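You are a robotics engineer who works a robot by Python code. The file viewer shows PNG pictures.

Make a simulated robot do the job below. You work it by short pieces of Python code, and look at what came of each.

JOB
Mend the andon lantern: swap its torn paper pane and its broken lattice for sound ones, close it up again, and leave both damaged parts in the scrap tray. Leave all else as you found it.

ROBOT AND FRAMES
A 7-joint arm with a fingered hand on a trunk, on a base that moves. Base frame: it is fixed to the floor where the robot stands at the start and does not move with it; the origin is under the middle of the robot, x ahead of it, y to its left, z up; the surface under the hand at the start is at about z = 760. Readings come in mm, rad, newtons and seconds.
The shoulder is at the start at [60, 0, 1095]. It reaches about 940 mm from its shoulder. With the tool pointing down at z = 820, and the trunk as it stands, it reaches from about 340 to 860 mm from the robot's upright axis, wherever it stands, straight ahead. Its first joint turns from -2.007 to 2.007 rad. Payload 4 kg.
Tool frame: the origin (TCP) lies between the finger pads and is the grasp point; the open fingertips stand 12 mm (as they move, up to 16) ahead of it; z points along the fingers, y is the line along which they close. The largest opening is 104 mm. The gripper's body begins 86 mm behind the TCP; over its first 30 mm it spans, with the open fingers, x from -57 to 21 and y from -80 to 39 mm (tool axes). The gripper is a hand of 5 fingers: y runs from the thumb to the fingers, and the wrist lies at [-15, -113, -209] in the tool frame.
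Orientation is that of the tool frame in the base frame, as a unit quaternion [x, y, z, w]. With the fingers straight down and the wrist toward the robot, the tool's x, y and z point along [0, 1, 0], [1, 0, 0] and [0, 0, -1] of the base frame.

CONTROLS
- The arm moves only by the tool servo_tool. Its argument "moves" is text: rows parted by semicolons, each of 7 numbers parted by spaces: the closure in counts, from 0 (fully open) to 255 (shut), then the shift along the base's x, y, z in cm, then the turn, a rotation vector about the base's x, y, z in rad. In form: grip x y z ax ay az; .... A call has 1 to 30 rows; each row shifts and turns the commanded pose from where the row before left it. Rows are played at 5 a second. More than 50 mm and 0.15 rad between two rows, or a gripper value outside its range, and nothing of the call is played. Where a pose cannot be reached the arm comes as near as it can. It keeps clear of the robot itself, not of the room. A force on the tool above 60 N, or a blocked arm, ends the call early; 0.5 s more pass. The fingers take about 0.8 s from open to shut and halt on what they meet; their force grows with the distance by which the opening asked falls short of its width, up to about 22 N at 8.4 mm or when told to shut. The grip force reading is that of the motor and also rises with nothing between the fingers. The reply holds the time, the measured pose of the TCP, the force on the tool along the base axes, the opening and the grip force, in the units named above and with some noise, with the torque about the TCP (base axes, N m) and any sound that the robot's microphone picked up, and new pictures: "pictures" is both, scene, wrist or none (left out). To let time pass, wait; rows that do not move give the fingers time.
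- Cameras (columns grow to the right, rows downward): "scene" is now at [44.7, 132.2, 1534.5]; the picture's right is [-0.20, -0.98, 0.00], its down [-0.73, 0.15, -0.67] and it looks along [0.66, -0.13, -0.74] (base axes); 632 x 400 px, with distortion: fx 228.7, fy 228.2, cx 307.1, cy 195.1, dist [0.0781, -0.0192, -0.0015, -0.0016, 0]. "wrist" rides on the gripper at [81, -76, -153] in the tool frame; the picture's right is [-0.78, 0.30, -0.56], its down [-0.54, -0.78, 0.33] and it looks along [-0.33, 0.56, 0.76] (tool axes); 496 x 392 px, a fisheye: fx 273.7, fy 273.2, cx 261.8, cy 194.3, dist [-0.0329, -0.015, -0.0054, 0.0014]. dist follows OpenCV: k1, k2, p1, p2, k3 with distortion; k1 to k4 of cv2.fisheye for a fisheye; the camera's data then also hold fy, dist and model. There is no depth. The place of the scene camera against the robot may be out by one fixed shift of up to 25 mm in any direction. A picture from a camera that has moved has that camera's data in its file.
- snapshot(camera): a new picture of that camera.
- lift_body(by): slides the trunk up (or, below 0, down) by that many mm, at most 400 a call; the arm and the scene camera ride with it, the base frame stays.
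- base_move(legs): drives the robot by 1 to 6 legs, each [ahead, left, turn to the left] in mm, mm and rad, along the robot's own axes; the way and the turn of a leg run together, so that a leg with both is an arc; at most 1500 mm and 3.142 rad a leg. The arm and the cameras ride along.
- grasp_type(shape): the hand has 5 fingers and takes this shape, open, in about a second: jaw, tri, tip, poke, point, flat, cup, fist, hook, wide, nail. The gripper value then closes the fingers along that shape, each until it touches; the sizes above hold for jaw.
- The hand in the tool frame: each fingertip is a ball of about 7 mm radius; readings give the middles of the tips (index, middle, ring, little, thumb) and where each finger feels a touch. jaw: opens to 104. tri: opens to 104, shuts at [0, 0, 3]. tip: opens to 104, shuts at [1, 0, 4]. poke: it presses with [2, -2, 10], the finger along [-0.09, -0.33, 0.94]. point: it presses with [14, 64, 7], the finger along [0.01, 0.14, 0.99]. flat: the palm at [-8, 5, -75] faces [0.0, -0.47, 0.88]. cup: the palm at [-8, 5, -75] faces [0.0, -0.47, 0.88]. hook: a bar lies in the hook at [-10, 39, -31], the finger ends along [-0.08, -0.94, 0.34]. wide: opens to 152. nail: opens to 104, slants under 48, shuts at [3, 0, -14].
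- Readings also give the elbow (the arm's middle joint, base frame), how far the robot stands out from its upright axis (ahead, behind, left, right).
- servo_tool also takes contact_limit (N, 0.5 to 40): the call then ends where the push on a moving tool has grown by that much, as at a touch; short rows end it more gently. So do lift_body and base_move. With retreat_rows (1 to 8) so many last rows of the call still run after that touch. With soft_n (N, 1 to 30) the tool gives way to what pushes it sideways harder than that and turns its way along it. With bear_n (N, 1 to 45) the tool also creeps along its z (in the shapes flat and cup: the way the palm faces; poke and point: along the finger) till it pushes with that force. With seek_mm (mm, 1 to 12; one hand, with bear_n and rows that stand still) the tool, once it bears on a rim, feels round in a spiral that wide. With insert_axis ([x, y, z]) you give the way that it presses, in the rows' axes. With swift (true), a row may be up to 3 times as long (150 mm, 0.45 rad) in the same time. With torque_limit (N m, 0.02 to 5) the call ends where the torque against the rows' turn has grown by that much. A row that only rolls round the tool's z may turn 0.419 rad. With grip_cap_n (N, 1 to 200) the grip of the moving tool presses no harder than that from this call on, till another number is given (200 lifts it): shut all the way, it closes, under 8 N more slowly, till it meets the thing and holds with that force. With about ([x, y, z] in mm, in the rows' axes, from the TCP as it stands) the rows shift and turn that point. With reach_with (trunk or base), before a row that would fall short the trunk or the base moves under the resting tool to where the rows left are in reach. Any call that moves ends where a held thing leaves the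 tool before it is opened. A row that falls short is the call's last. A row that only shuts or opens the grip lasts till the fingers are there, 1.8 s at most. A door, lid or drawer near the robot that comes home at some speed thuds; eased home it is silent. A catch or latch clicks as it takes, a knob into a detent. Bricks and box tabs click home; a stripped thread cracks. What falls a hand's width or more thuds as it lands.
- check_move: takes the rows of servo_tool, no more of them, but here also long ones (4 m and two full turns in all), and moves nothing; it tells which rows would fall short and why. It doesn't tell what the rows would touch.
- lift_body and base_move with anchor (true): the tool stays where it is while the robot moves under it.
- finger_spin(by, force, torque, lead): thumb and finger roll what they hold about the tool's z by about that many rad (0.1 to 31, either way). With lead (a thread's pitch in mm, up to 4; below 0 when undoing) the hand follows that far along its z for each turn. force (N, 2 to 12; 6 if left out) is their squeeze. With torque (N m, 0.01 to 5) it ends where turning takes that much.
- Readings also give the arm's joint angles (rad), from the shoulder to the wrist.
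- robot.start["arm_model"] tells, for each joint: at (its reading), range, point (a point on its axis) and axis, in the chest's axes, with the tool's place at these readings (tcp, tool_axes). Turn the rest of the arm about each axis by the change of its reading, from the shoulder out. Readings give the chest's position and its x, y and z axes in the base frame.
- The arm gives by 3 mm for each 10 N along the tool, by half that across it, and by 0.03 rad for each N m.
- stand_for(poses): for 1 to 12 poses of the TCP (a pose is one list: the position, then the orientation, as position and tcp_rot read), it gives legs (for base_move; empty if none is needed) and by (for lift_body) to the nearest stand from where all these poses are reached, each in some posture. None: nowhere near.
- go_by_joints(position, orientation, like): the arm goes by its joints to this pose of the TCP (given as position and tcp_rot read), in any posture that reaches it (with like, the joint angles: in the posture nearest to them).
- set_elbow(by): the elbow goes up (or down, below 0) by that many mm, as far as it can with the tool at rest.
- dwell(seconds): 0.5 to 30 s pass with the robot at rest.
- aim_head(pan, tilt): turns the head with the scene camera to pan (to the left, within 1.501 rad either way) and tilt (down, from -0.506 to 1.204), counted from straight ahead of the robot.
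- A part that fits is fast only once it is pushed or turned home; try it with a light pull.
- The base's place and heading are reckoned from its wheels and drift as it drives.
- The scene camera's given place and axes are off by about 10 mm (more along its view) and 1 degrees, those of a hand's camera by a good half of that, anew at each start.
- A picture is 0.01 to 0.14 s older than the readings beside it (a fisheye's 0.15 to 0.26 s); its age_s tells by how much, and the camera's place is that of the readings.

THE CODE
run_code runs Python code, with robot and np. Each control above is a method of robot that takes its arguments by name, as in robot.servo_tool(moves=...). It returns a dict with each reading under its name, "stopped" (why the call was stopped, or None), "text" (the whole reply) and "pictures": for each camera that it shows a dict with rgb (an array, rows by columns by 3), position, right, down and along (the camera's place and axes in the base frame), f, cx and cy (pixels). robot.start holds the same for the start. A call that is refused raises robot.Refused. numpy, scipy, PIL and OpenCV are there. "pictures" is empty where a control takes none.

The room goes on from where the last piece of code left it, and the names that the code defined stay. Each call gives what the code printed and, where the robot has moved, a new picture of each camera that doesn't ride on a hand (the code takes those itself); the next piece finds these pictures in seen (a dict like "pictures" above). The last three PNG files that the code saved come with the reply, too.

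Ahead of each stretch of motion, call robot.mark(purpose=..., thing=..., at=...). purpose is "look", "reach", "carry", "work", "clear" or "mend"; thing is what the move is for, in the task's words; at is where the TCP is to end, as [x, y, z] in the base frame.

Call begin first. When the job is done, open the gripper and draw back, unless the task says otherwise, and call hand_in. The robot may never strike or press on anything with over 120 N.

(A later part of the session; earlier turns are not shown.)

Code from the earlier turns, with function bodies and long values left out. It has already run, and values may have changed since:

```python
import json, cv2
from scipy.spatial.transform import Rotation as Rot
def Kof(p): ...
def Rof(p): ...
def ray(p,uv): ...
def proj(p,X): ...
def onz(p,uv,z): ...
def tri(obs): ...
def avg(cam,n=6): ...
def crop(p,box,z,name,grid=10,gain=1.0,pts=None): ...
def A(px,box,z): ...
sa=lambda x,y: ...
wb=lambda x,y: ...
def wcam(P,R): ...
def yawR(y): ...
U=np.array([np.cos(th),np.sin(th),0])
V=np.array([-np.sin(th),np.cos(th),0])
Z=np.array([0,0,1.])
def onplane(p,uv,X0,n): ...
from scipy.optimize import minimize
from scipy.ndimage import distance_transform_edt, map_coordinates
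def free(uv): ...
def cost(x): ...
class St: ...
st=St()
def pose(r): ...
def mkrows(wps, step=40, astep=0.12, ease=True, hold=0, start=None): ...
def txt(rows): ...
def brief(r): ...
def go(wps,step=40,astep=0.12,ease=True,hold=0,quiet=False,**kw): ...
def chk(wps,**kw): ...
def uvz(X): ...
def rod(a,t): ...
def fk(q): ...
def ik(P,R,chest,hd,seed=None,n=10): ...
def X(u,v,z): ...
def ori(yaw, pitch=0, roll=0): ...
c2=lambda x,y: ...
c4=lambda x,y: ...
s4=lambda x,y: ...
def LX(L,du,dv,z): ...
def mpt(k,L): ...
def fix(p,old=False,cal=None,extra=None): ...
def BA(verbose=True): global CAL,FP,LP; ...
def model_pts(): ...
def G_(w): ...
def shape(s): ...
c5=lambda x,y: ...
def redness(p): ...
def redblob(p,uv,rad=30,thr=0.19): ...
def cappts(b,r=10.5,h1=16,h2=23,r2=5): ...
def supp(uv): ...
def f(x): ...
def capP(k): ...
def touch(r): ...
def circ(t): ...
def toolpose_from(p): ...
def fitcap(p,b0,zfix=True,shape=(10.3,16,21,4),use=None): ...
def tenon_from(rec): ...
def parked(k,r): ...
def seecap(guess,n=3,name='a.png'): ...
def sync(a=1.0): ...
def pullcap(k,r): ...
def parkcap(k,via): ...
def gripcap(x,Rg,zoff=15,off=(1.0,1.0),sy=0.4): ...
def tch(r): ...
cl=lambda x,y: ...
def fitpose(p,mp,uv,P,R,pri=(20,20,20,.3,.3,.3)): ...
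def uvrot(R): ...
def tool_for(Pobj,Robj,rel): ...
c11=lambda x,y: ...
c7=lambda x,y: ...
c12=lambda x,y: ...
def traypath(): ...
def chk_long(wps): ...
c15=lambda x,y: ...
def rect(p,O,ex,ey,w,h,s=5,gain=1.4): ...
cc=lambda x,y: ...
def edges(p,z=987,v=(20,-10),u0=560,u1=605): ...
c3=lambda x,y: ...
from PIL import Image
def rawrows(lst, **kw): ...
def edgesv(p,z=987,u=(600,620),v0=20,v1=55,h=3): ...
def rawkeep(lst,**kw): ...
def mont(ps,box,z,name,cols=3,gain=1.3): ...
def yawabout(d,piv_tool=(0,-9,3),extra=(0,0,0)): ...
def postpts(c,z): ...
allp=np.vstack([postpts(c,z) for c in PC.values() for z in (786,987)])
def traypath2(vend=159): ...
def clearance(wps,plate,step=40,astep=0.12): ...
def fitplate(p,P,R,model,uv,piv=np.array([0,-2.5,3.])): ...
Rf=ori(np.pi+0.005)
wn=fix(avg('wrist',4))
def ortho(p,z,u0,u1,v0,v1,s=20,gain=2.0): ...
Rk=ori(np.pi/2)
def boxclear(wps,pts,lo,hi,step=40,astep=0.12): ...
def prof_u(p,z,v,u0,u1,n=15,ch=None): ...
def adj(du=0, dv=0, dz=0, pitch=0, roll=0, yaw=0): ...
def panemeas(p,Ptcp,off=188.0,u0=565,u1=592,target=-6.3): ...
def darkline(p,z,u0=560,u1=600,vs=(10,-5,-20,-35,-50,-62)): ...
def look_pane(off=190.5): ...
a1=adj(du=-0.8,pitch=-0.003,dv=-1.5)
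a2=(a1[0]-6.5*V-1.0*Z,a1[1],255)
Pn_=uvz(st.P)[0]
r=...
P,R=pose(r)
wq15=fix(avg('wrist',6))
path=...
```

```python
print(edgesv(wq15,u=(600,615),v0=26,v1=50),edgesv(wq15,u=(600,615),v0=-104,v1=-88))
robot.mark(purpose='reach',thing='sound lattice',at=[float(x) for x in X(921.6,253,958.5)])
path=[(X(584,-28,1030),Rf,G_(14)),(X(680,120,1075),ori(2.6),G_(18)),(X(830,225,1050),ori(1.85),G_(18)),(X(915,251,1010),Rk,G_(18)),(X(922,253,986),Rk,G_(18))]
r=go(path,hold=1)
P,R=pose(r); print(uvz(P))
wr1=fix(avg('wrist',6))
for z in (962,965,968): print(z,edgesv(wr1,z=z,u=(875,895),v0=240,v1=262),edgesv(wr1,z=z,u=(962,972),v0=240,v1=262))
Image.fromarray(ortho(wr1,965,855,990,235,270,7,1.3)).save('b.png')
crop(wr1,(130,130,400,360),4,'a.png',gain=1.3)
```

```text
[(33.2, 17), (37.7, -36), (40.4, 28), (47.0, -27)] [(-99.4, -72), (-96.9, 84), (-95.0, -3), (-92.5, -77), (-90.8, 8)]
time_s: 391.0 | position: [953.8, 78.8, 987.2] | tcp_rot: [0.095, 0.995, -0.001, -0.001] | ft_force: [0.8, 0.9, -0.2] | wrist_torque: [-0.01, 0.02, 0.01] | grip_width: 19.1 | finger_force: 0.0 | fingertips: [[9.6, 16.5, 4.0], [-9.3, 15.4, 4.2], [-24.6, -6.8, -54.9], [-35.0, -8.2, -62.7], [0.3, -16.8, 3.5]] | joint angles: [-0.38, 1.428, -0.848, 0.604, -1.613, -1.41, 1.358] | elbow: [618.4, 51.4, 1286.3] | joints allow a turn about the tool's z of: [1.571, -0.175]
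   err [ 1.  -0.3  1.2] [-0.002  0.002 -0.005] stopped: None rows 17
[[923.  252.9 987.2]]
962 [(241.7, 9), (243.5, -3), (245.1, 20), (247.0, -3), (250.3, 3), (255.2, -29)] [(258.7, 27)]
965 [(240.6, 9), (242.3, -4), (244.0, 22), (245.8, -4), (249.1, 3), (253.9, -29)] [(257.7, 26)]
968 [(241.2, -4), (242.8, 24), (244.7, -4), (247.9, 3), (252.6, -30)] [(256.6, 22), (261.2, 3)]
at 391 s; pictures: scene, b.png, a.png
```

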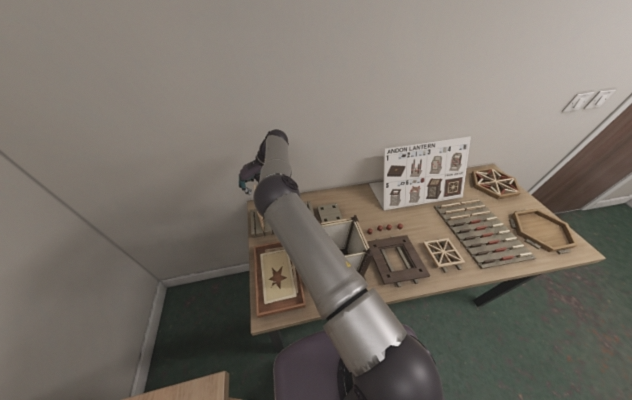

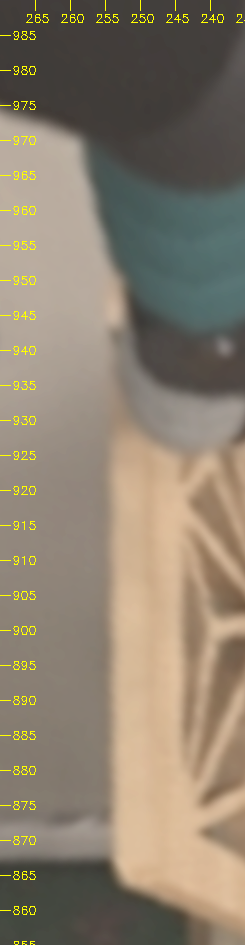

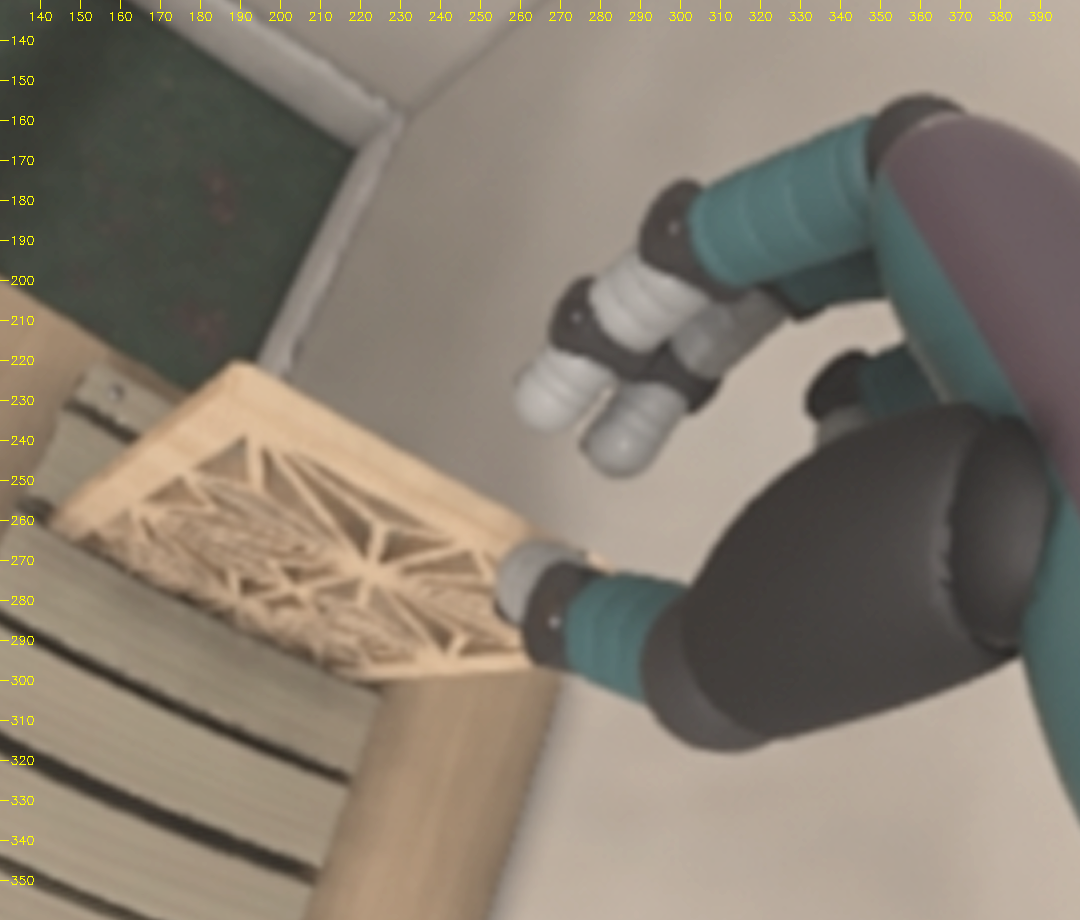

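```python
r=go([(X(922.8,252.8,957.3),Rk,G_(16))],step=10,hold=2,quiet=True)
print(uvz(pose(r)[0]))
r=rawkeep([(255,0,0,0)]*3,grip_cap_n=15)
Pgl,Rgl=pose(r)
robot.mark(purpose='carry',thing='sound lattice',at=[float(x) for x in X(575,-30,1195)])
r=rawkeep([(255,0,0,3),(255,0,0,8),(255,0,0,14),(255,0,0,14),(255,0,0,8),(255,0,0,0)])
wr2=fix(avg('wrist',6))
crop(wr2,(120,170,340,330),5,'a.png',gain=1.3)
pld=np.array([[x,0,z] for x in np.linspace(57,-57,12) for z in np.linspace(-6,196,15)])
path=[(X(880,250,1085),ori(1.65),255),(X(790,215,1185),ori(1.95),255),(X(700,130,1234),ori(2.45),255),(X(620,30,1240),ori(2.9),255),(X(578,-27,1236),ori(np.pi-0.01),255),(X(575,-30,1220),Rf,255)]
print(boxclear(path,pld,(565,-110,760),(726,50,1011)))
chk_long(path)
```

```text
err [ 0.9 -0.2  1.4] [-0.002  0.002 -0.005] stopped: None rows 6
[[923.8 252.7 958.7]]
t 394.9 uvz [[923.8 253.  958.8]] F [[ 0.4 -0.4  0.6]] mean [[-0.   0.1  0. ]] w 0.0 f 15.2 stop None
  tips [[9.2, 8.2, 4.1], [-9.0, 8.9, 3.8], [-25.1, -6.8, -62.8], [-35.7, -6.9, -67.3], [0.7, -7.3, 2.6]] touch [[9.2, 4.1, 3.6], [-9.0, 3.8, 3.7], None, None, [-0.2, -2.2, 2.8]]
t 396.4 uvz [[ 922.6  252.6 1005.4]] F [[ 0.   0.4 -0.7]] mean None w 0.0 f 14.9 stop None
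  tips [[9.2, 8.2, 4.1], [-9.0, 8.9, 3.8], [-25.0, -5.2, -65.2], [-36.0, -5.8, -70.4], [0.7, -7.3, 2.6]] touch [[9.4, 4.6, 4.1], [-8.0, 4.3, 3.7], None, None, [0.1, -1.5, 2.5]]
13.0
every row is in reach
fingertips at the last pose, as now bent (base frame): [[550.0, -144.0, 1216.0], [552.0, -126.0, 1216.0], [569.0, -113.0, 1285.0], [572.0, -101.0, 1291.0], [566.0, -137.0, 1217.0]]
at 396 s; pictures: scene, a.png
```

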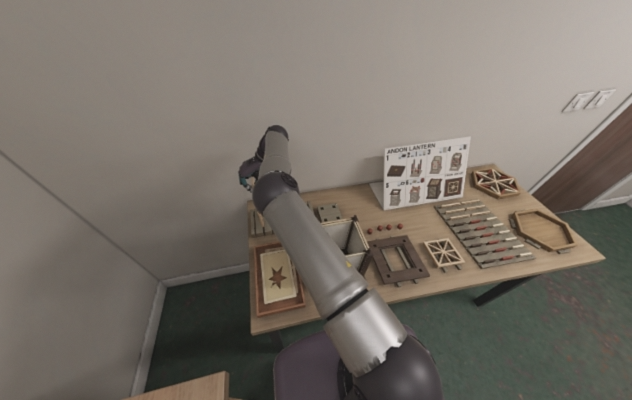

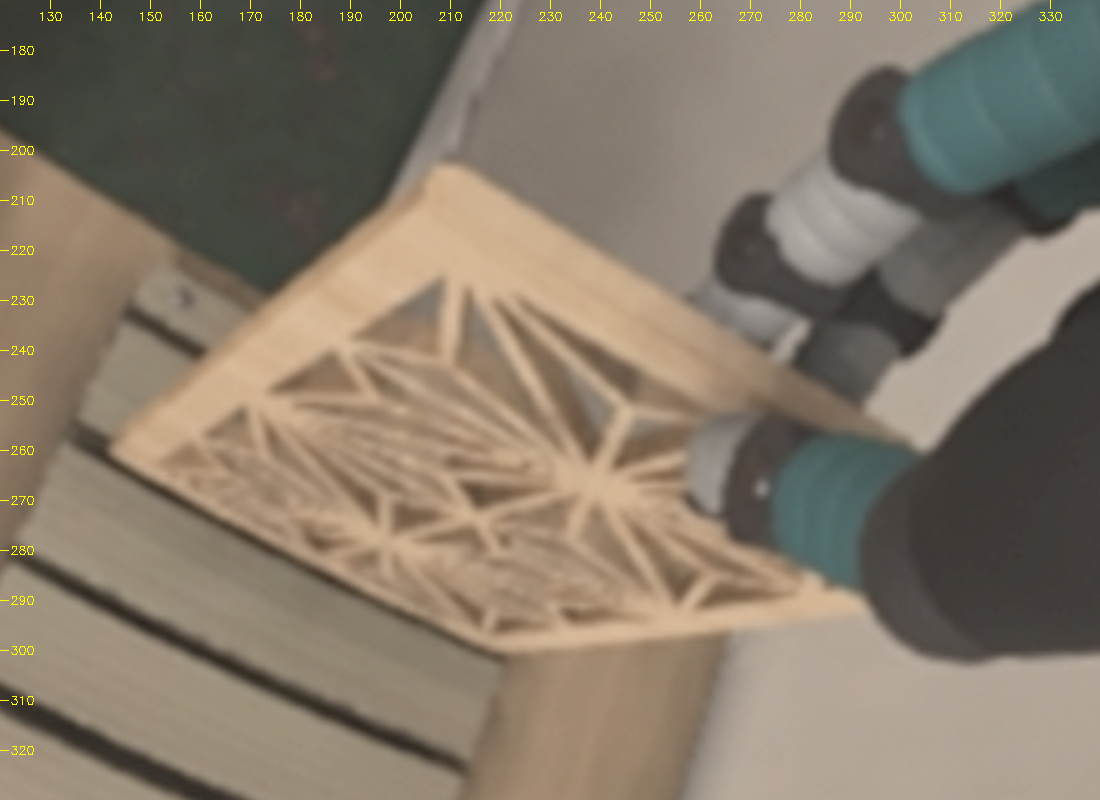

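```python
P,R=pose(st.last)
def intool(p,P,R,px,zt):
    return R.inv().apply(onplane(p,px,P+R.apply([0,0,zt]),R.apply([0,0,1.]))-P)
crop(wr2,(135,250,160,270),20,'b.png',gain=1.3,grid=5); crop(wr2,(205,288,235,308),20,'c.png',gain=1.3,grid=5);crop(wr2,(198,196,228,216),20,'a.png',gain=1.3,grid=5)
for px,zt in [((142.0,260.6),194.5),((219.5,300.6),194.5),((210.8,202.3),-5.5)]: print(intool(wr2,P,R,px,zt).round(1))
```

```text
[[ 59.4 -12.6 194.5]]
[[-57.8 -12.7 194.5]]
[[57.3  3.6 -5.5]]
at 396 s; pictures: b.png, c.png, a.png
```

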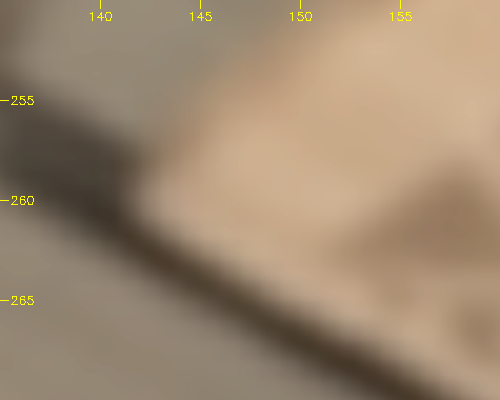

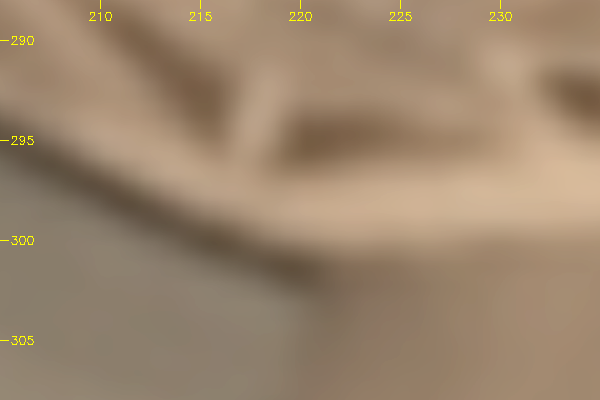

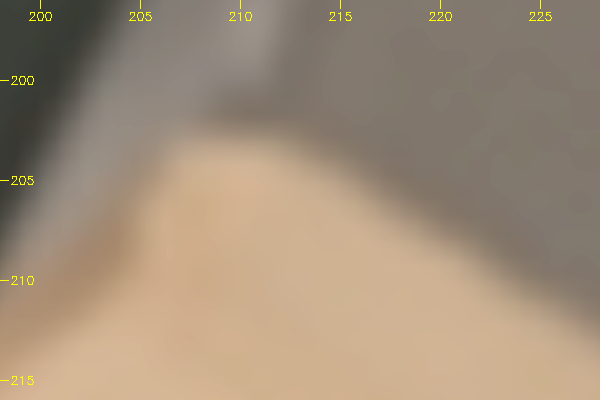

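```python
Rl=Rot.from_rotvec(-0.09*U)*Rot.from_rotvec(0.053*V)*Rf
print(uvz(Rl.apply([0.8,-9.6,194.5])),uvz(Rl.apply([0,1,-5.5])))
Pl=X(575,-12.5,1222)
path=[(X(880,250,1085),ori(1.65),255),(X(790,215,1185),ori(1.95),255),(X(700,135,1238),ori(2.45),255),(X(620,40,1246),Rot.from_rotvec(-0.24*Z)*Rl,255),(X(578,-9,1240),Rl,255),(Pl,Rl,255)]
pld=np.array([[x,1-10.6*(z+5.5)/200,z] for x in np.linspace(58,-58,12) for z in np.linspace(-6,195,15)])
print(boxclear(path,pld,(565,-110,760),(726,50,1011)))
chk_long(path)
r=go(path,step=36,hold=3)
P,R=pose(r); print(uvz(P))
ws1=fix(avg('wrist',12))
crop(ws1,(125,195,320,335),6,'a.png',gain=1.4)
```

```text
[[  -0.7  -18.3 -193.9]] [[-0.7  0.5  5.5]]
11.4
every row is in reach
fingertips at the last pose, as now bent (base frame): [[553.0, -127.0, 1220.0], [555.0, -109.0, 1218.0], [576.0, -90.0, 1285.0], [580.0, -78.0, 1289.0], [569.0, -121.0, 1219.0]]
time_s: 400.7 | position: [564.8, -119.1, 1222.6] | tcp_rot: [-0.638, 0.769, -0.007, -0.052] | ft_force: [0.8, -0.7, -0.1] | mean force: [0.42, 0.03, -0.69] | wrist_torque: [0.02, 0.01, 0.01] | grip_width: 0.0 | finger_force: 15.3 | fingertips: [[7.4, 7.0, 3.4], [-8.3, 8.3, 4.9], [-25.1, -3.1, -65.0], [-36.0, -5.8, -70.4], [0.7, -7.3, 2.6]] | touch: [[7.7, 4.4, 4.2], [-8.5, 4.5, 3.8], -, -, [0.6, -1.6, 2.8]] | joint angles: [-0.908, 0.785, -1.449, 1.698, -2.845, -1.899, -0.677] | elbow: [464.9, 149.6, 1486.7] | joints allow a turn about the tool's z of: [4.363, -2.269]
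   err [ 1.9 -1.   0.6] [ 0.001  0.002 -0.003] stopped: None rows 21
[[ 577.1  -13.2 1222.6]]
at 401 s; pictures: scene, a.png
```

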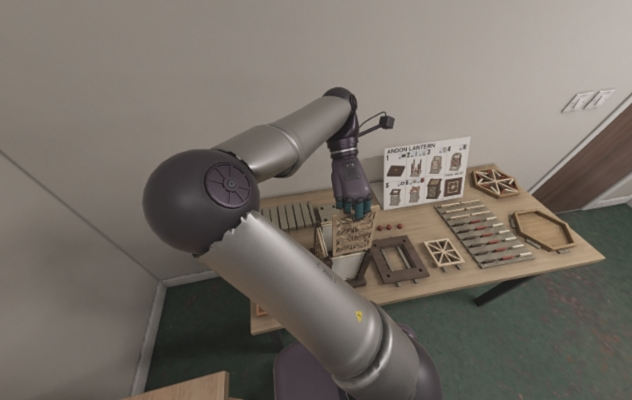

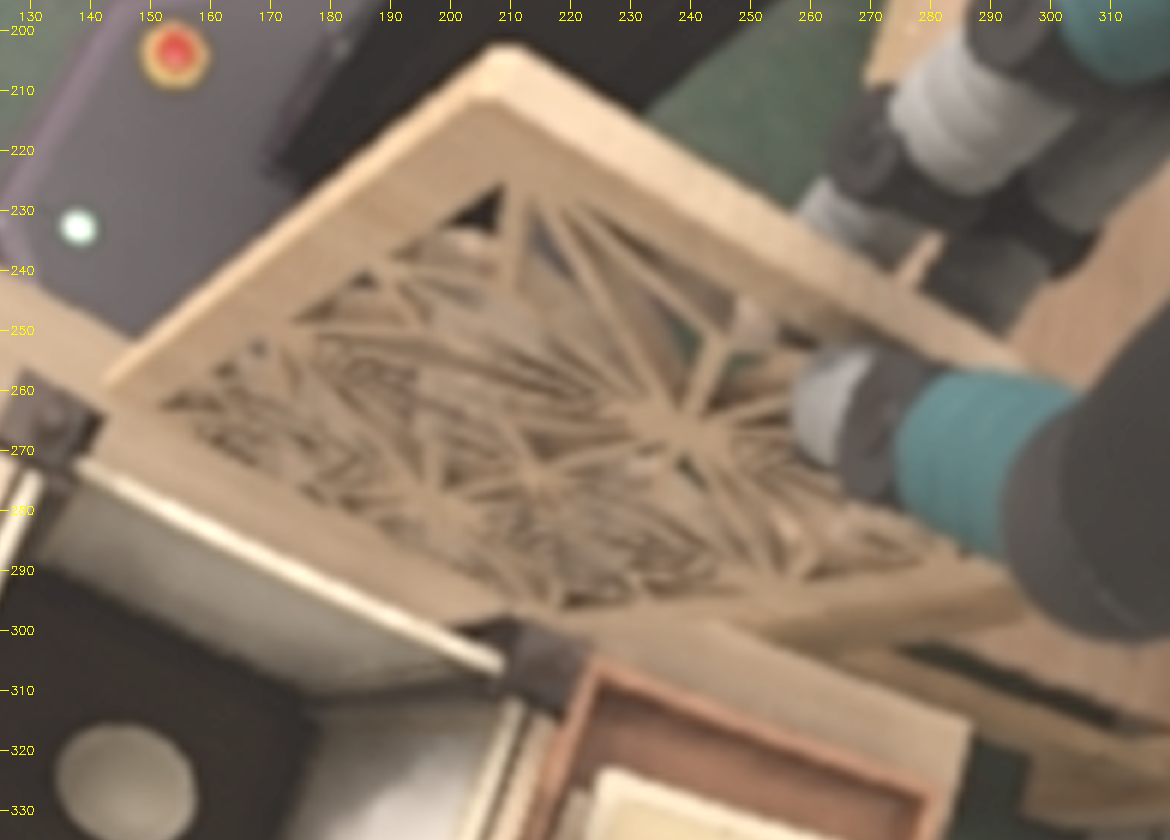

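```python
from scipy.ndimage import gaussian_filter
def hp(p):
    g=np.log(p['rgb'].astype(float).mean(2)+10); return gaussian_filter(g,0.6)-gaussian_filter(g,2.5)
def track(pa,pb,poly,rng=8):
    a,b=hp(pa),hp(pb); m=np.zeros(a.shape,np.uint8); cv2.fillPoly(m,[np.int32(poly)],1); ys,xs=np.nonzero(m); t=a[ys,xs]; t=(t-t.mean())/t.std()
    def sc(d):
        s=map_coordinates(b,[ys+d[1],xs+d[0]],order=3); return -np.mean(t*(s-s.mean())/s.std())
    best=min(((sc((dx,dy)),dx,dy) for dx in range(-rng,rng+1) for dy in range(-rng,rng+1)))
    o=minimize(sc,best[1:],method='Nelder-Mead',options=dict(xatol=0.02,fatol=1e-4,initial_simplex=np.array(best[1:])+np.array([[0,0],[.5,0],[0,.5]]))); return o.x,-o.fun
polyR=[(151,262),(166,252),(182,266),(176,275)]; polyL=[(196,284),(204,276),(238,288),(236,294),(217,295)]
def latcorners(w,P,R):
    dR,sR=track(wr2,w,polyR); dL,sL=track(wr2,w,polyL)
    cR=intool(w,P,R,np.array((142.0,260.6))+dR*1.05,194.5); cL=intool(w,P,R,np.array((219.5,300.6))+dL*1.05,194.5)
    print('shift',dR.round(2),round(sR,2),dL.round(2),round(sL,2))
    q=uvz(P+R.apply([cL,cR])); print('inner lower corners L,R',q.tolist()); return q
def refs(w):
    print('paper top L',edges(w,v=(8,18),u0=576,u1=590),'R',edges(w,v=(-66,-78),u0=576,u1=590))
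    print('walls',edgesv(w,u=(600,615),v0=-104,v1=-88),edgesv(w,u=(600,615),v0=26,v1=48))
q=latcorners(ws1,P,R); refs(ws1)
Image.fromarray(ortho(ws1,987,560,600,-115,55,7,1.5)).save('b.png')
```

```text
shift [ 0.03 -0.23] 0.45 [-0.08  0.01] 0.59
Traceback (most recent call last):
  File "code160", line 20, in <module>
    q=latcorners(ws1,P,R); refs(ws1)
  File "code160", line 16, in latcorners
    q=uvz(P+R.apply([cL,cR])); print('inner lower corners L,R',q.tolist()); return q
            ~~~~~~~^^^^^^^^^
ValueError: Expected input of shape (3,) or (P, 3), got (2, 1, 3).
at 401 s; pictures: none, as the robot has not moved
```

```python
def latcorners(w,P,R):
    dR,sR=track(wr2,w,polyR); dL,sL=track(wr2,w,polyL)
    cR=intool(w,P,R,np.array((142.0,260.6))+dR*1.05,194.5).ravel(); cL=intool(w,P,R,np.array((219.5,300.6))+dL*1.05,194.5).ravel()
    print('shift',dR.round(2),round(sR,2),dL.round(2),round(sL,2))
    q=uvz(P+R.apply([cL,cR])); print('inner lower corners L,R',q.tolist()); return q
q=latcorners(ws1,P,R); refs(ws1)
Image.fromarray(ortho(ws1,987,560,600,-115,55,7,1.5)).save('b.png')
```

```text
shift [ 0.03 -0.23] 0.45 [-0.08  0.01] 0.59
inner lower corners L,R [[577.5, 26.2, 1023.5], [577.4, -90.5, 1033.9]]
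paper top L [(np.float64(577.4), -13), (np.float64(581.6), 38), (np.float64(586.2), -32)] R [(np.float64(582.4), 18), (np.float64(586.7), -27)]
walls [(-100.9, -36), (-98.3, 41), (-93.7, -43)] [(30.4, 15), (34.6, -30), (37.6, 23), (43.5, -14), (46.6, 4)]
at 401 s; pictures: b.png
```

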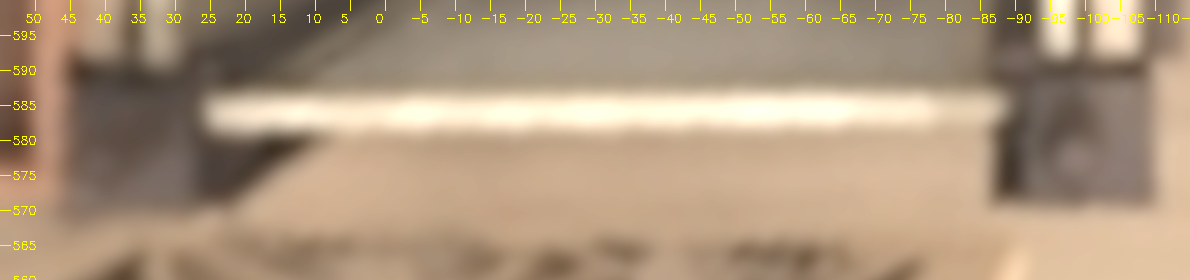

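```python
robot.mark(purpose='work',thing='sound lattice',at=[float(x) for x in X(576,-31,1000)])
r=go([adj(du=1.5,dv=-0.5,dz=-30,yaw=0.01)],step=9,hold=3,quiet=True,contact_limit=3.5)
P,R=pose(r); print(uvz(P))
ws2=fix(avg('wrist',12)); q=latcorners(ws2,P,R); refs(ws2)
def showlat(w,q):
    Image.fromarray(np.vstack([ortho(w,q[0,2],560,600,-115,55,7,1.5),ortho(w,q[1,2],560,600,-115,55,7,1.5),ortho(w,987,560,600,-115,55,7,1.5)])).save('b.png')
showlat(ws2,q)
```

```text
err [-0.4 -1.6  0.8] [-0.     0.001 -0.008] stopped: None rows 8
[[ 576.4  -14.6 1192.8]]
shift [-3.28  4.64] 0.34 [-0.84 -1.27] 0.62
inner lower corners L,R [[575.8, 24.2, 993.7], [586.0, -92.3, 1003.8]]
paper top L [(np.float64(579.4), -11), (np.float64(582.6), 11), (np.float64(586.3), -5)] R [(np.float64(586.9), -11)]
walls [(-100.2, -39), (-97.6, 44), (-93.0, -44)] [(31.5, 16), (35.6, -27), (38.7, 27), (47.4, -17)]
at 403 s; pictures: scene, b.png
```

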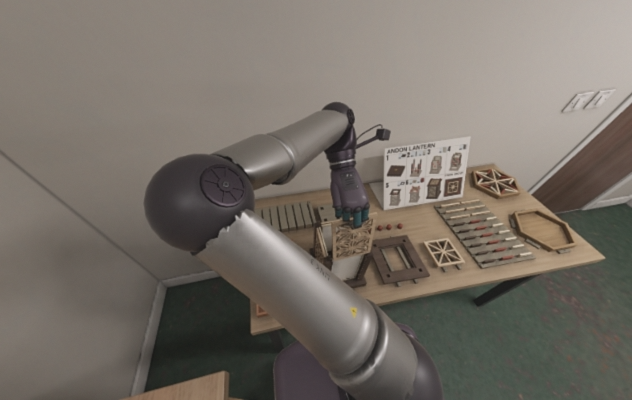

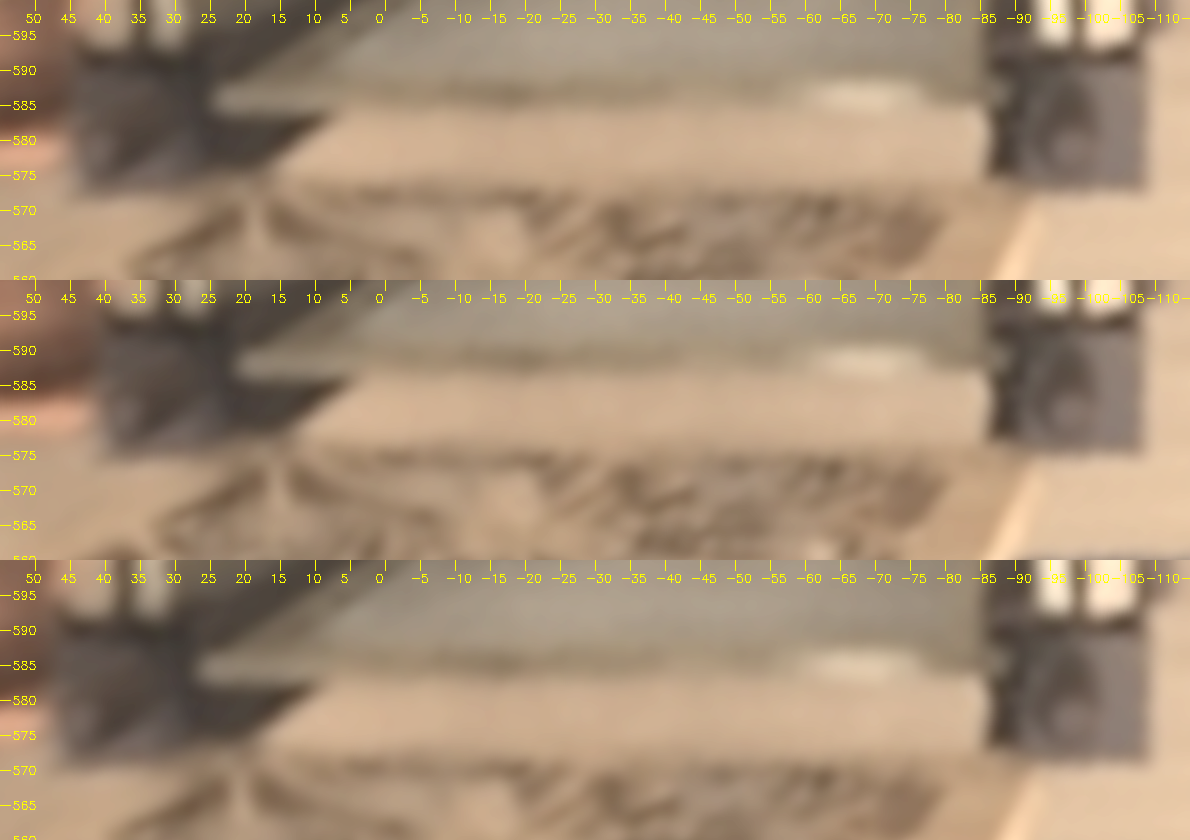

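```python
polyR=[(150,263),(178,245),(196,262),(190,280),(176,275)]
def latcorners(w,P,R,rng=4):
    dR,sR=track(ws1,w,polyR,rng); dL,sL=track(ws1,w,polyL,rng)
    cR=intool(w,P,R,np.array((142.3,260.1))+dR*1.1,194.5).ravel(); cL=intool(w,P,R,np.array((219.2,300.3))+dL*1.05,194.5).ravel()
    print('shift',dR.round(2),round(sR,2),dL.round(2),round(sL,2))
    q=uvz(P+R.apply([cL,cR])); print('inner lower corners L,R',q.tolist()); return q
q=latcorners(ws2,P,R)
crop(ws2,(125,240,245,320),9.5,'a.png',gain=1.5,pts=np.array([X(*x) for x in q]))
```

```text
shift [-0.4  -1.21] 0.67 [-0.64 -1.24] 0.7
inner lower corners L,R [[575.5, 23.9, 993.8], [576.1, -92.3, 1004.3]]
at 403 s; pictures: a.png
```

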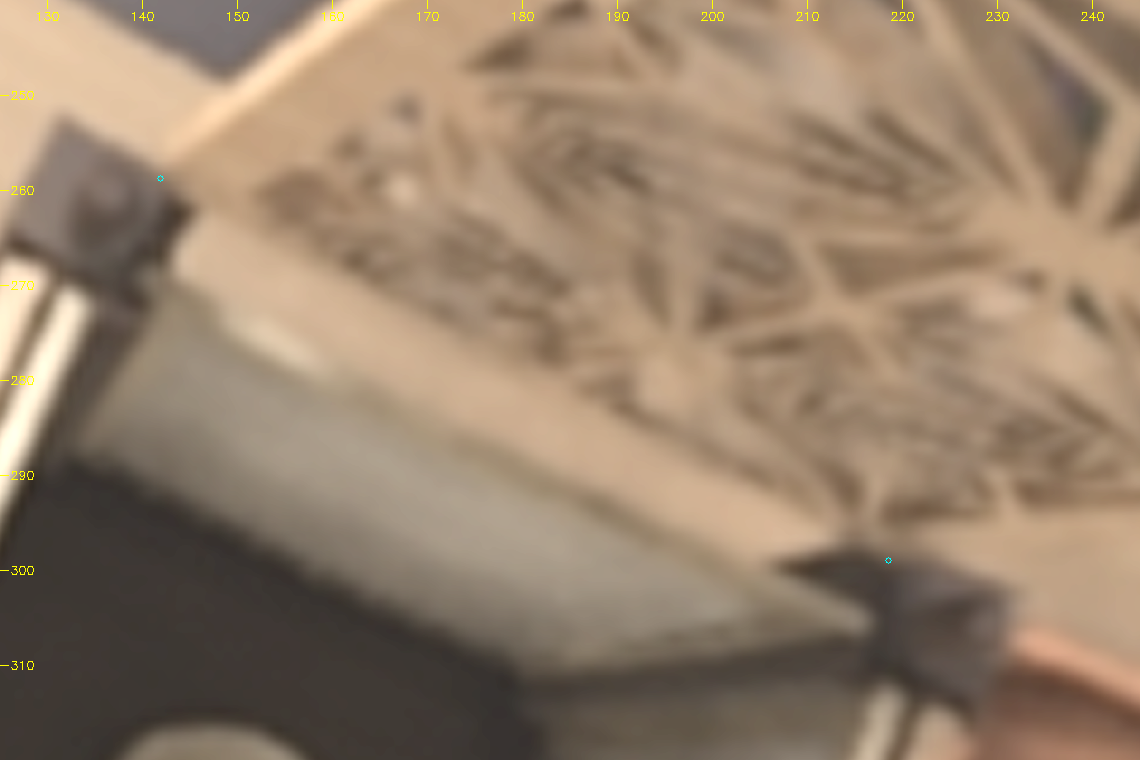

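```python
a1=adj(dv=-2.0,dz=-3)
a2=(a1[0]-9.5*Z,a1[1],255)
a3=(a2[0]+1.2*V+1.0*U,Rot.from_rotvec(-0.012*V)*a1[1],255)
r=go([a1,a2,a3],step=3,astep=0.015,hold=3,ease=False,quiet=True,contact_limit=3)
P,R=pose(r); print(uvz(P))
ws3=fix(avg('wrist',12)); q=latcorners(ws3,P,R); refs(ws3); showlat(ws3,q)
```

```text
err [-0.8  0.5  0.8] [-0.001  0.005 -0.007] stopped: None rows 9
[[ 576.6  -13.5 1180.3]]
shift [-0.29  0.19] 0.75 [-0.07 -0.92] 0.52
inner lower corners L,R [[577.0, 24.9, 981.2], [579.3, -91.5, 991.9]]
paper top L [(np.float64(579.3), -5), (np.float64(582.0), 5)] R [(np.float64(578.7), 8), (np.float64(582.6), -19), (np.float64(585.9), 5)]
walls [(-100.1, -41), (-97.6, 45), (-93.0, -45)] [(31.6, 14), (35.9, -28), (38.7, 23), (46.0, -19)]
at 405 s; pictures: scene, b.png
```

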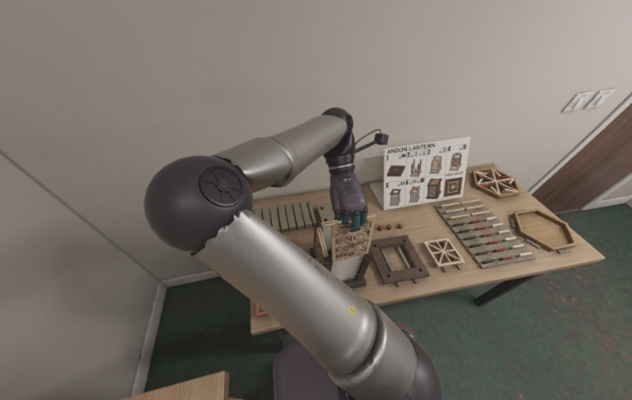

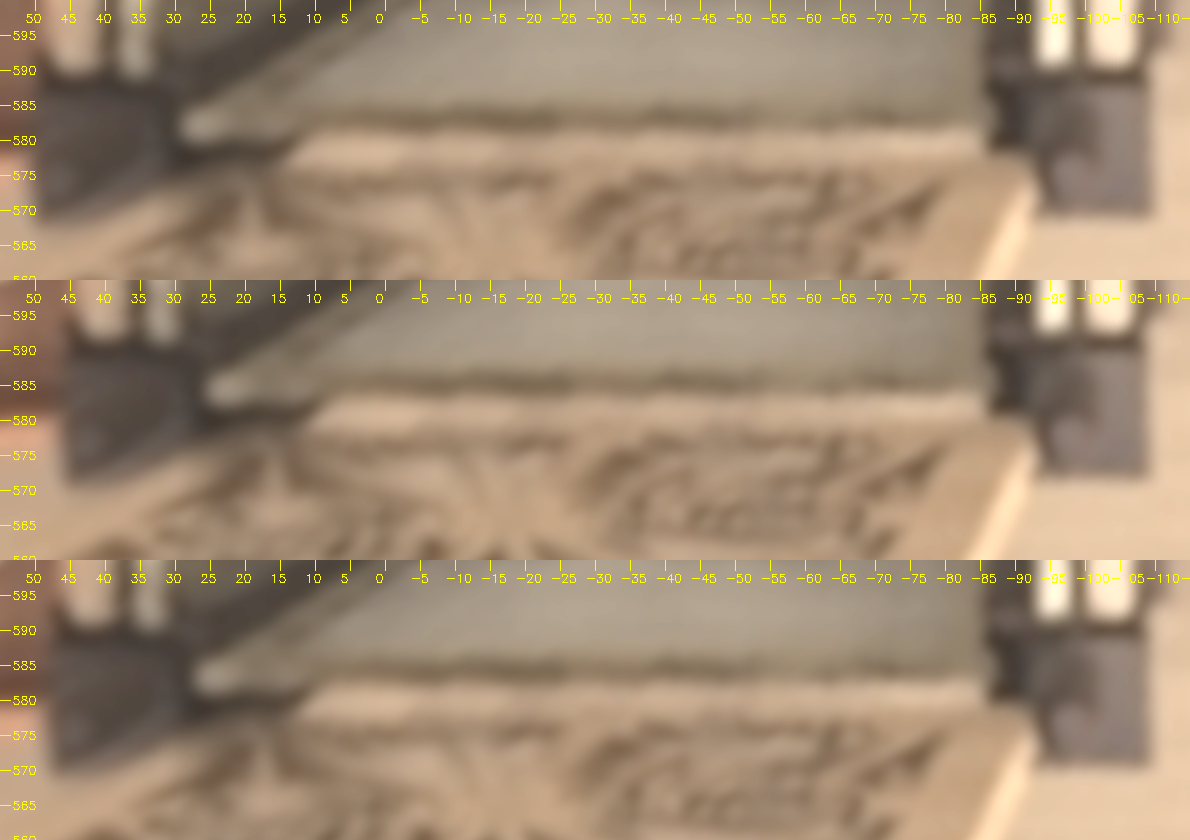

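```python
a1=adj(du=0.4,pitch=0.004,yaw=-0.004)
a2=(a1[0]+3.2*V,a1[1],255)
r=go([a1,a2],step=1.6,astep=0.015,hold=3,ease=False,quiet=True)
P,R=pose(r); print(uvz(P))
ws4=fix(avg('wrist',12)); q=latcorners(ws4,P,R); refs(ws4); showlat(ws4,q)
```

```text
err [-1.6 -1.8  1.4] [ 0.003 -0.002 -0.003] stopped: None rows 6
[[ 576.7  -12.6 1180.9]]
shift [0.31 0.24] 0.7 [ 0.7  -0.87] 0.48
inner lower corners L,R [[579.8, 29.2, 981.8], [581.9, -87.4, 991.9]]
paper top L [(np.float64(576.8), -6), (np.float64(583.3), 6)] R [(np.float64(580.5), 5), (np.float64(583.6), -15), (np.float64(586.5), 6)]
walls [(-100.1, -39), (-97.5, 45), (-92.9, -45)] [(31.7, 18), (35.8, -25), (38.8, 23), (46.8, -16)]
at 406 s; pictures: scene, b.png
```

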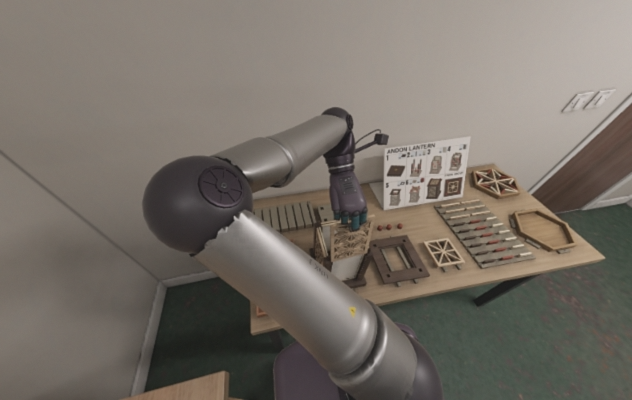

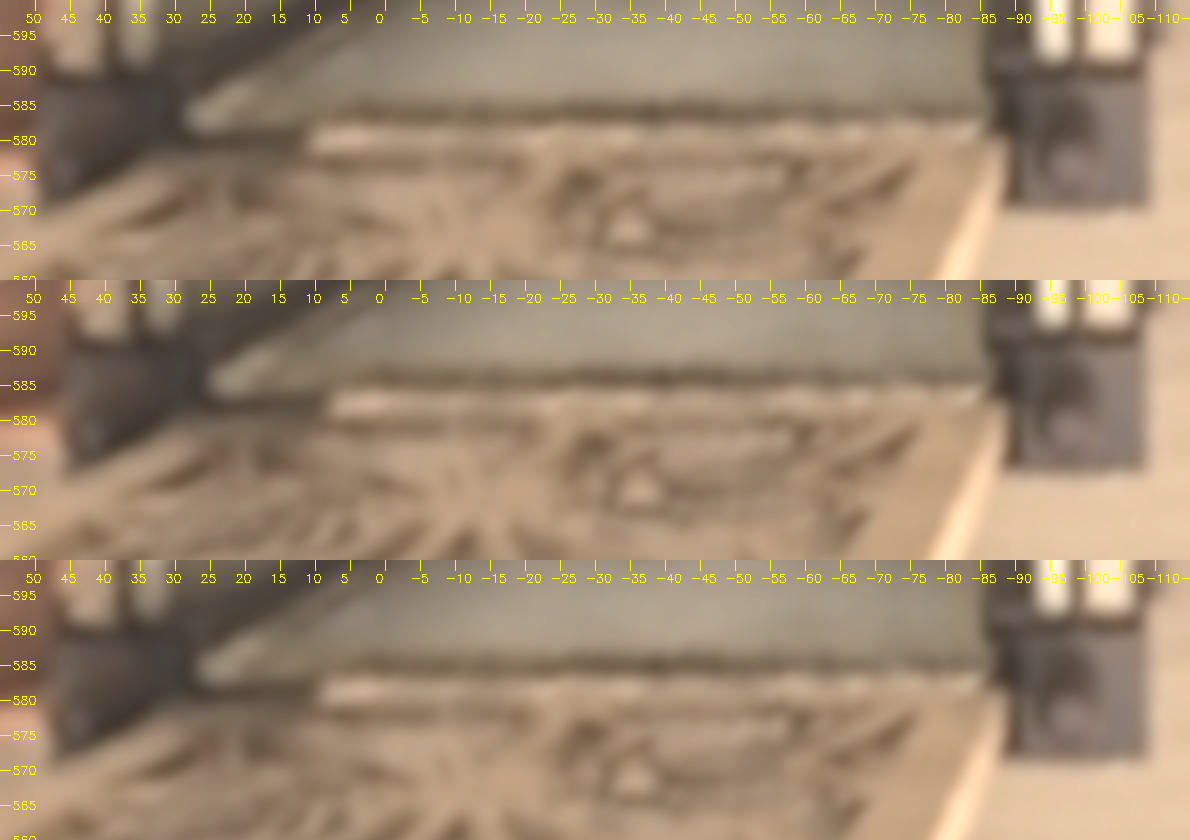

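```python
a1=adj(dv=3.6,yaw=-0.012,pitch=-0.004)
a2=(a1[0]-17.3*V-10*Z,Rot.from_rotvec(0.088*U)*a1[1],255)
r=go([a1],step=2,astep=0.015,hold=1,ease=False,quiet=True)
r=go([a2],step=3,astep=0.015,hold=3,ease=False,quiet=True,contact_limit=2.6)
P,R=pose(r); print(uvz(P),r.get('mean force'))
ws5=fix(avg('wrist',12)); q=latcorners(ws5,P,R); refs(ws5); showlat(ws5,q)
```

```text
err [-1.  -1.8  1.4] [ 0.002 -0.003  0.005] stopped: None rows 3
   err [-0.3 -2.1  0. ] [-0.003  0.005 -0.001] stopped: None rows 10
[[ 578.   -26.4 1169.5]] [0.05, 0.34, 0.01]
shift [-1.05 -1.9 ] 0.6 [-0.77 -1.66] 0.48
inner lower corners L,R [[578.0, 29.5, 974.5], [577.6, -88.0, 975.2]]
paper top L [(np.float64(577.6), -5), (np.float64(581.1), 11), (np.float64(589.3), -6)] R [(np.float64(576.3), -6), (np.float64(580.2), 12)]
walls [(-100.7, -38), (-98.1, 42), (-93.6, -48), (-90.7, 6)] [(30.6, 17), (34.8, -27), (37.7, 25), (43.8, 14), (47.4, -5)]
at 409 s; pictures: scene, b.png
```

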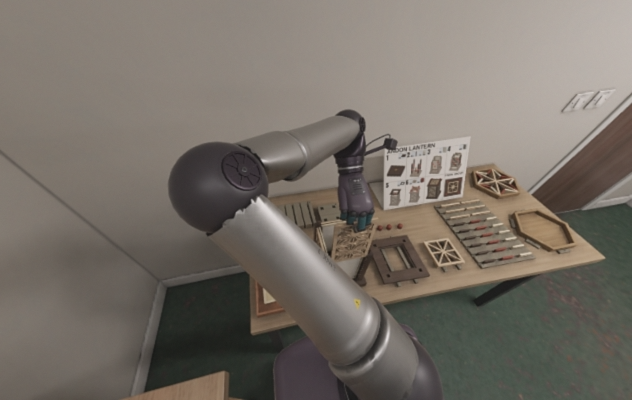

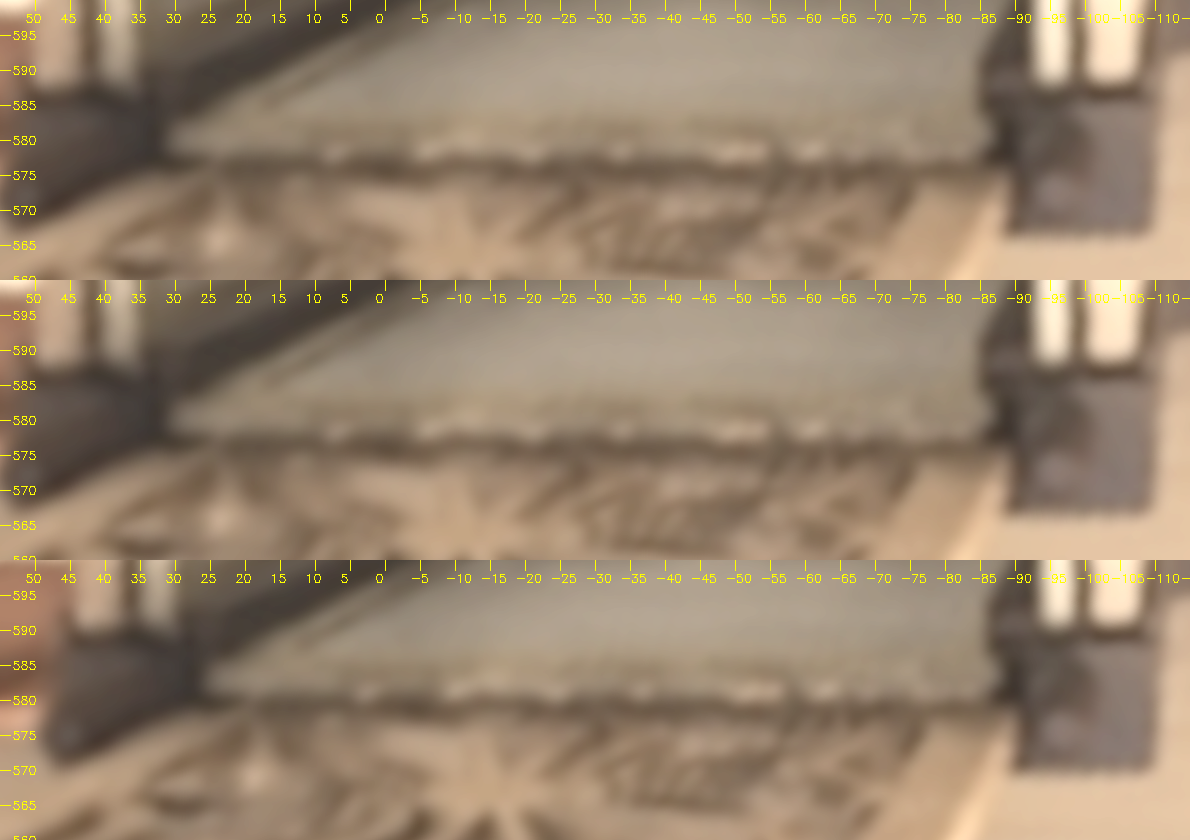

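```python
print(uvz(st.P))
Rl2=Rot.from_rotvec(0.004*U-0.004*V)*st.R
r=go([(X(576.8,-28,1140),Rl2,255),(X(576.8,-30,1003),Rl2,255)],step=15,hold=2,contact_limit=3.2)
P,R=pose(r); print(uvz(P),r.get('mean force'))
ws6=fix(avg('wrist',6))
crop(ws6,(100,130,400,350),3.6,'a.png',gain=1.5)
Image.fromarray(ortho(ws6,987,562,600,-112,-74,16,1.6)).save('b.png')
print(edgesv(ws6,u=(600,615),v0=26,v1=50),edgesv(ws6,u=(600,615),v0=-104,v1=-88))
```

```text
[[ 577.9  -24.3 1169.5]]
time_s: 416.5 | position: [561.9, -136.6, 1004.1] | tcp_rot: [-0.637, 0.77, 0.014, -0.011] | ft_force: [-0.3, -0.6, -0.1] | mean force: [-0.48, 0.27, -0.22] | wrist_torque: [0.03, -0.03, 0.02] | grip_width: 0.6 | finger_force: 15.1 | fingertips: [[8.8, 8.0, 3.6], [-9.5, 7.4, 4.2], [-25.1, -3.1, -65.0], [-36.0, -5.8, -70.4], [0.9, -8.1, 3.3]] | touch: [[9.0, 3.3, 2.7], [-8.9, 2.4, 4.0], -, -, [2.2, -3.0, 2.5]] | joint angles: [-0.654, 1.11, -1.082, 1.84, -2.494, -1.475, -0.778] | elbow: [558.4, 127.2, 1393.9] | joints allow a turn about the tool's z of: [6.283, -2.618]
   err [ 0.5 -1.   1.1] [-0.002 -0.002 -0.001] stopped: None rows 15
[[ 577.4  -30.9 1004.1]] [-0.48, 0.27, -0.22]
[(31.5, 16), (35.9, -33), (38.5, 30), (45.0, -29), (48.9, -3)] [(-100.0, -71), (-97.3, 88), (-92.9, -81), (-91.4, 8), (-90.3, 5), (-89.3, 5)]
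at 416 s; pictures: scene, a.png, b.png
```

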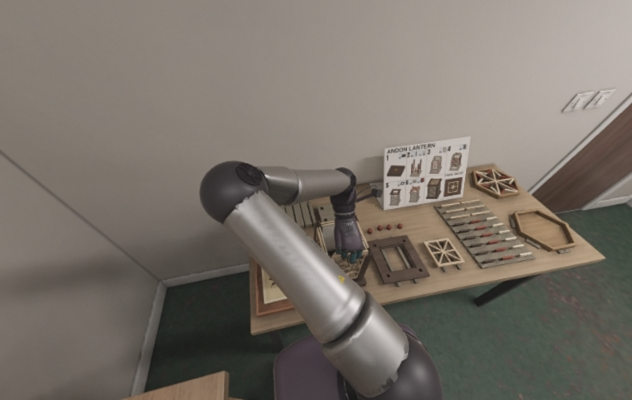

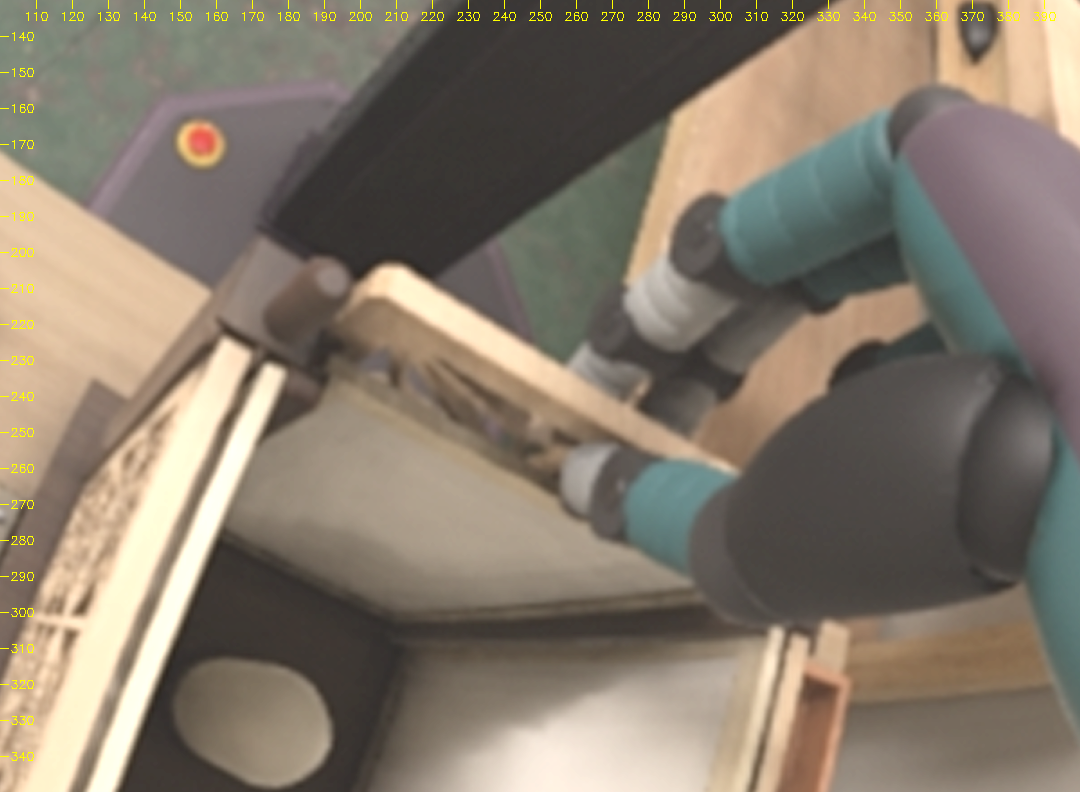

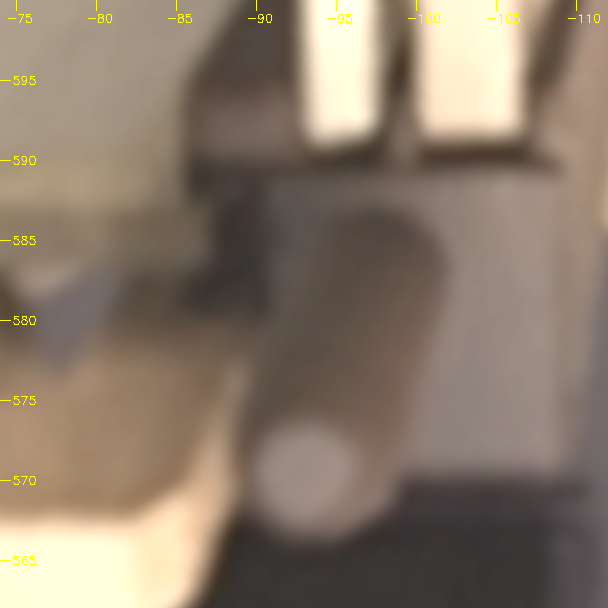

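```python
r=rawkeep([(255,0,0,-2.5)]*2+[(255,0,0,0)])
robot.mark(purpose='clear',thing='sound lattice',at=[float(x) for x in X(578,-35,1035)])
r=go([(None,None,G_(18))],hold=1,quiet=True)
print([l for l in r['text'].split('\n') if any(k in l for k in ('sound','hear','thud','click','crack','tear','micro'))])
r=go([(X(578,-35,1035),Rf,G_(18))],step=20,quiet=True)
ws7=fix(avg('wrist',8))
crop(ws7,(60,130,400,392),3.2,'a.png',gain=1.4)
Image.fromarray(ortho(ws7,987,560,600,-115,55,7,1.5)).save('b.png')
print(edges(ws7,v=(-45,-75)),edgesv(ws7,u=(600,615),v0=26,v1=50),edgesv(ws7,u=(600,615),v0=-104,v1=-88))
```

```text
t 417.6 uvz [[ 577.3  -30.5 1001.4]] F [[-0.5  0.1  0. ]] mean None w 0.6 f 15.7 stop None
  tips [[8.8, 8.0, 3.6], [-9.5, 7.4, 4.2], [-25.1, -3.1, -65.0], [-36.0, -5.8, -70.4], [0.9, -8.1, 3.3]] touch [[8.5, 3.1, 3.3], [-8.9, 2.9, 3.6], None, None, [0.5, -3.3, 2.6]]
   err [ 0.4 -0.6  3.4] [-0.002 -0.002 -0.001] stopped: None rows 2
[]
   err [ 1.   0.6 -0.5] [0.002 0.001 0.   ] stopped: None rows 3
[(np.float64(572.1), 48), (np.float64(578.7), -62), (np.float64(580.8), 72), (np.float64(585.3), -42)] [(31.0, 12), (35.5, -34), (38.2, 26), (44.6, -11)] [(-99.4, -59), (-96.9, 71), (-92.5, -63), (-90.6, 7)]
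at 421 s; pictures: scene, a.png, b.png
```

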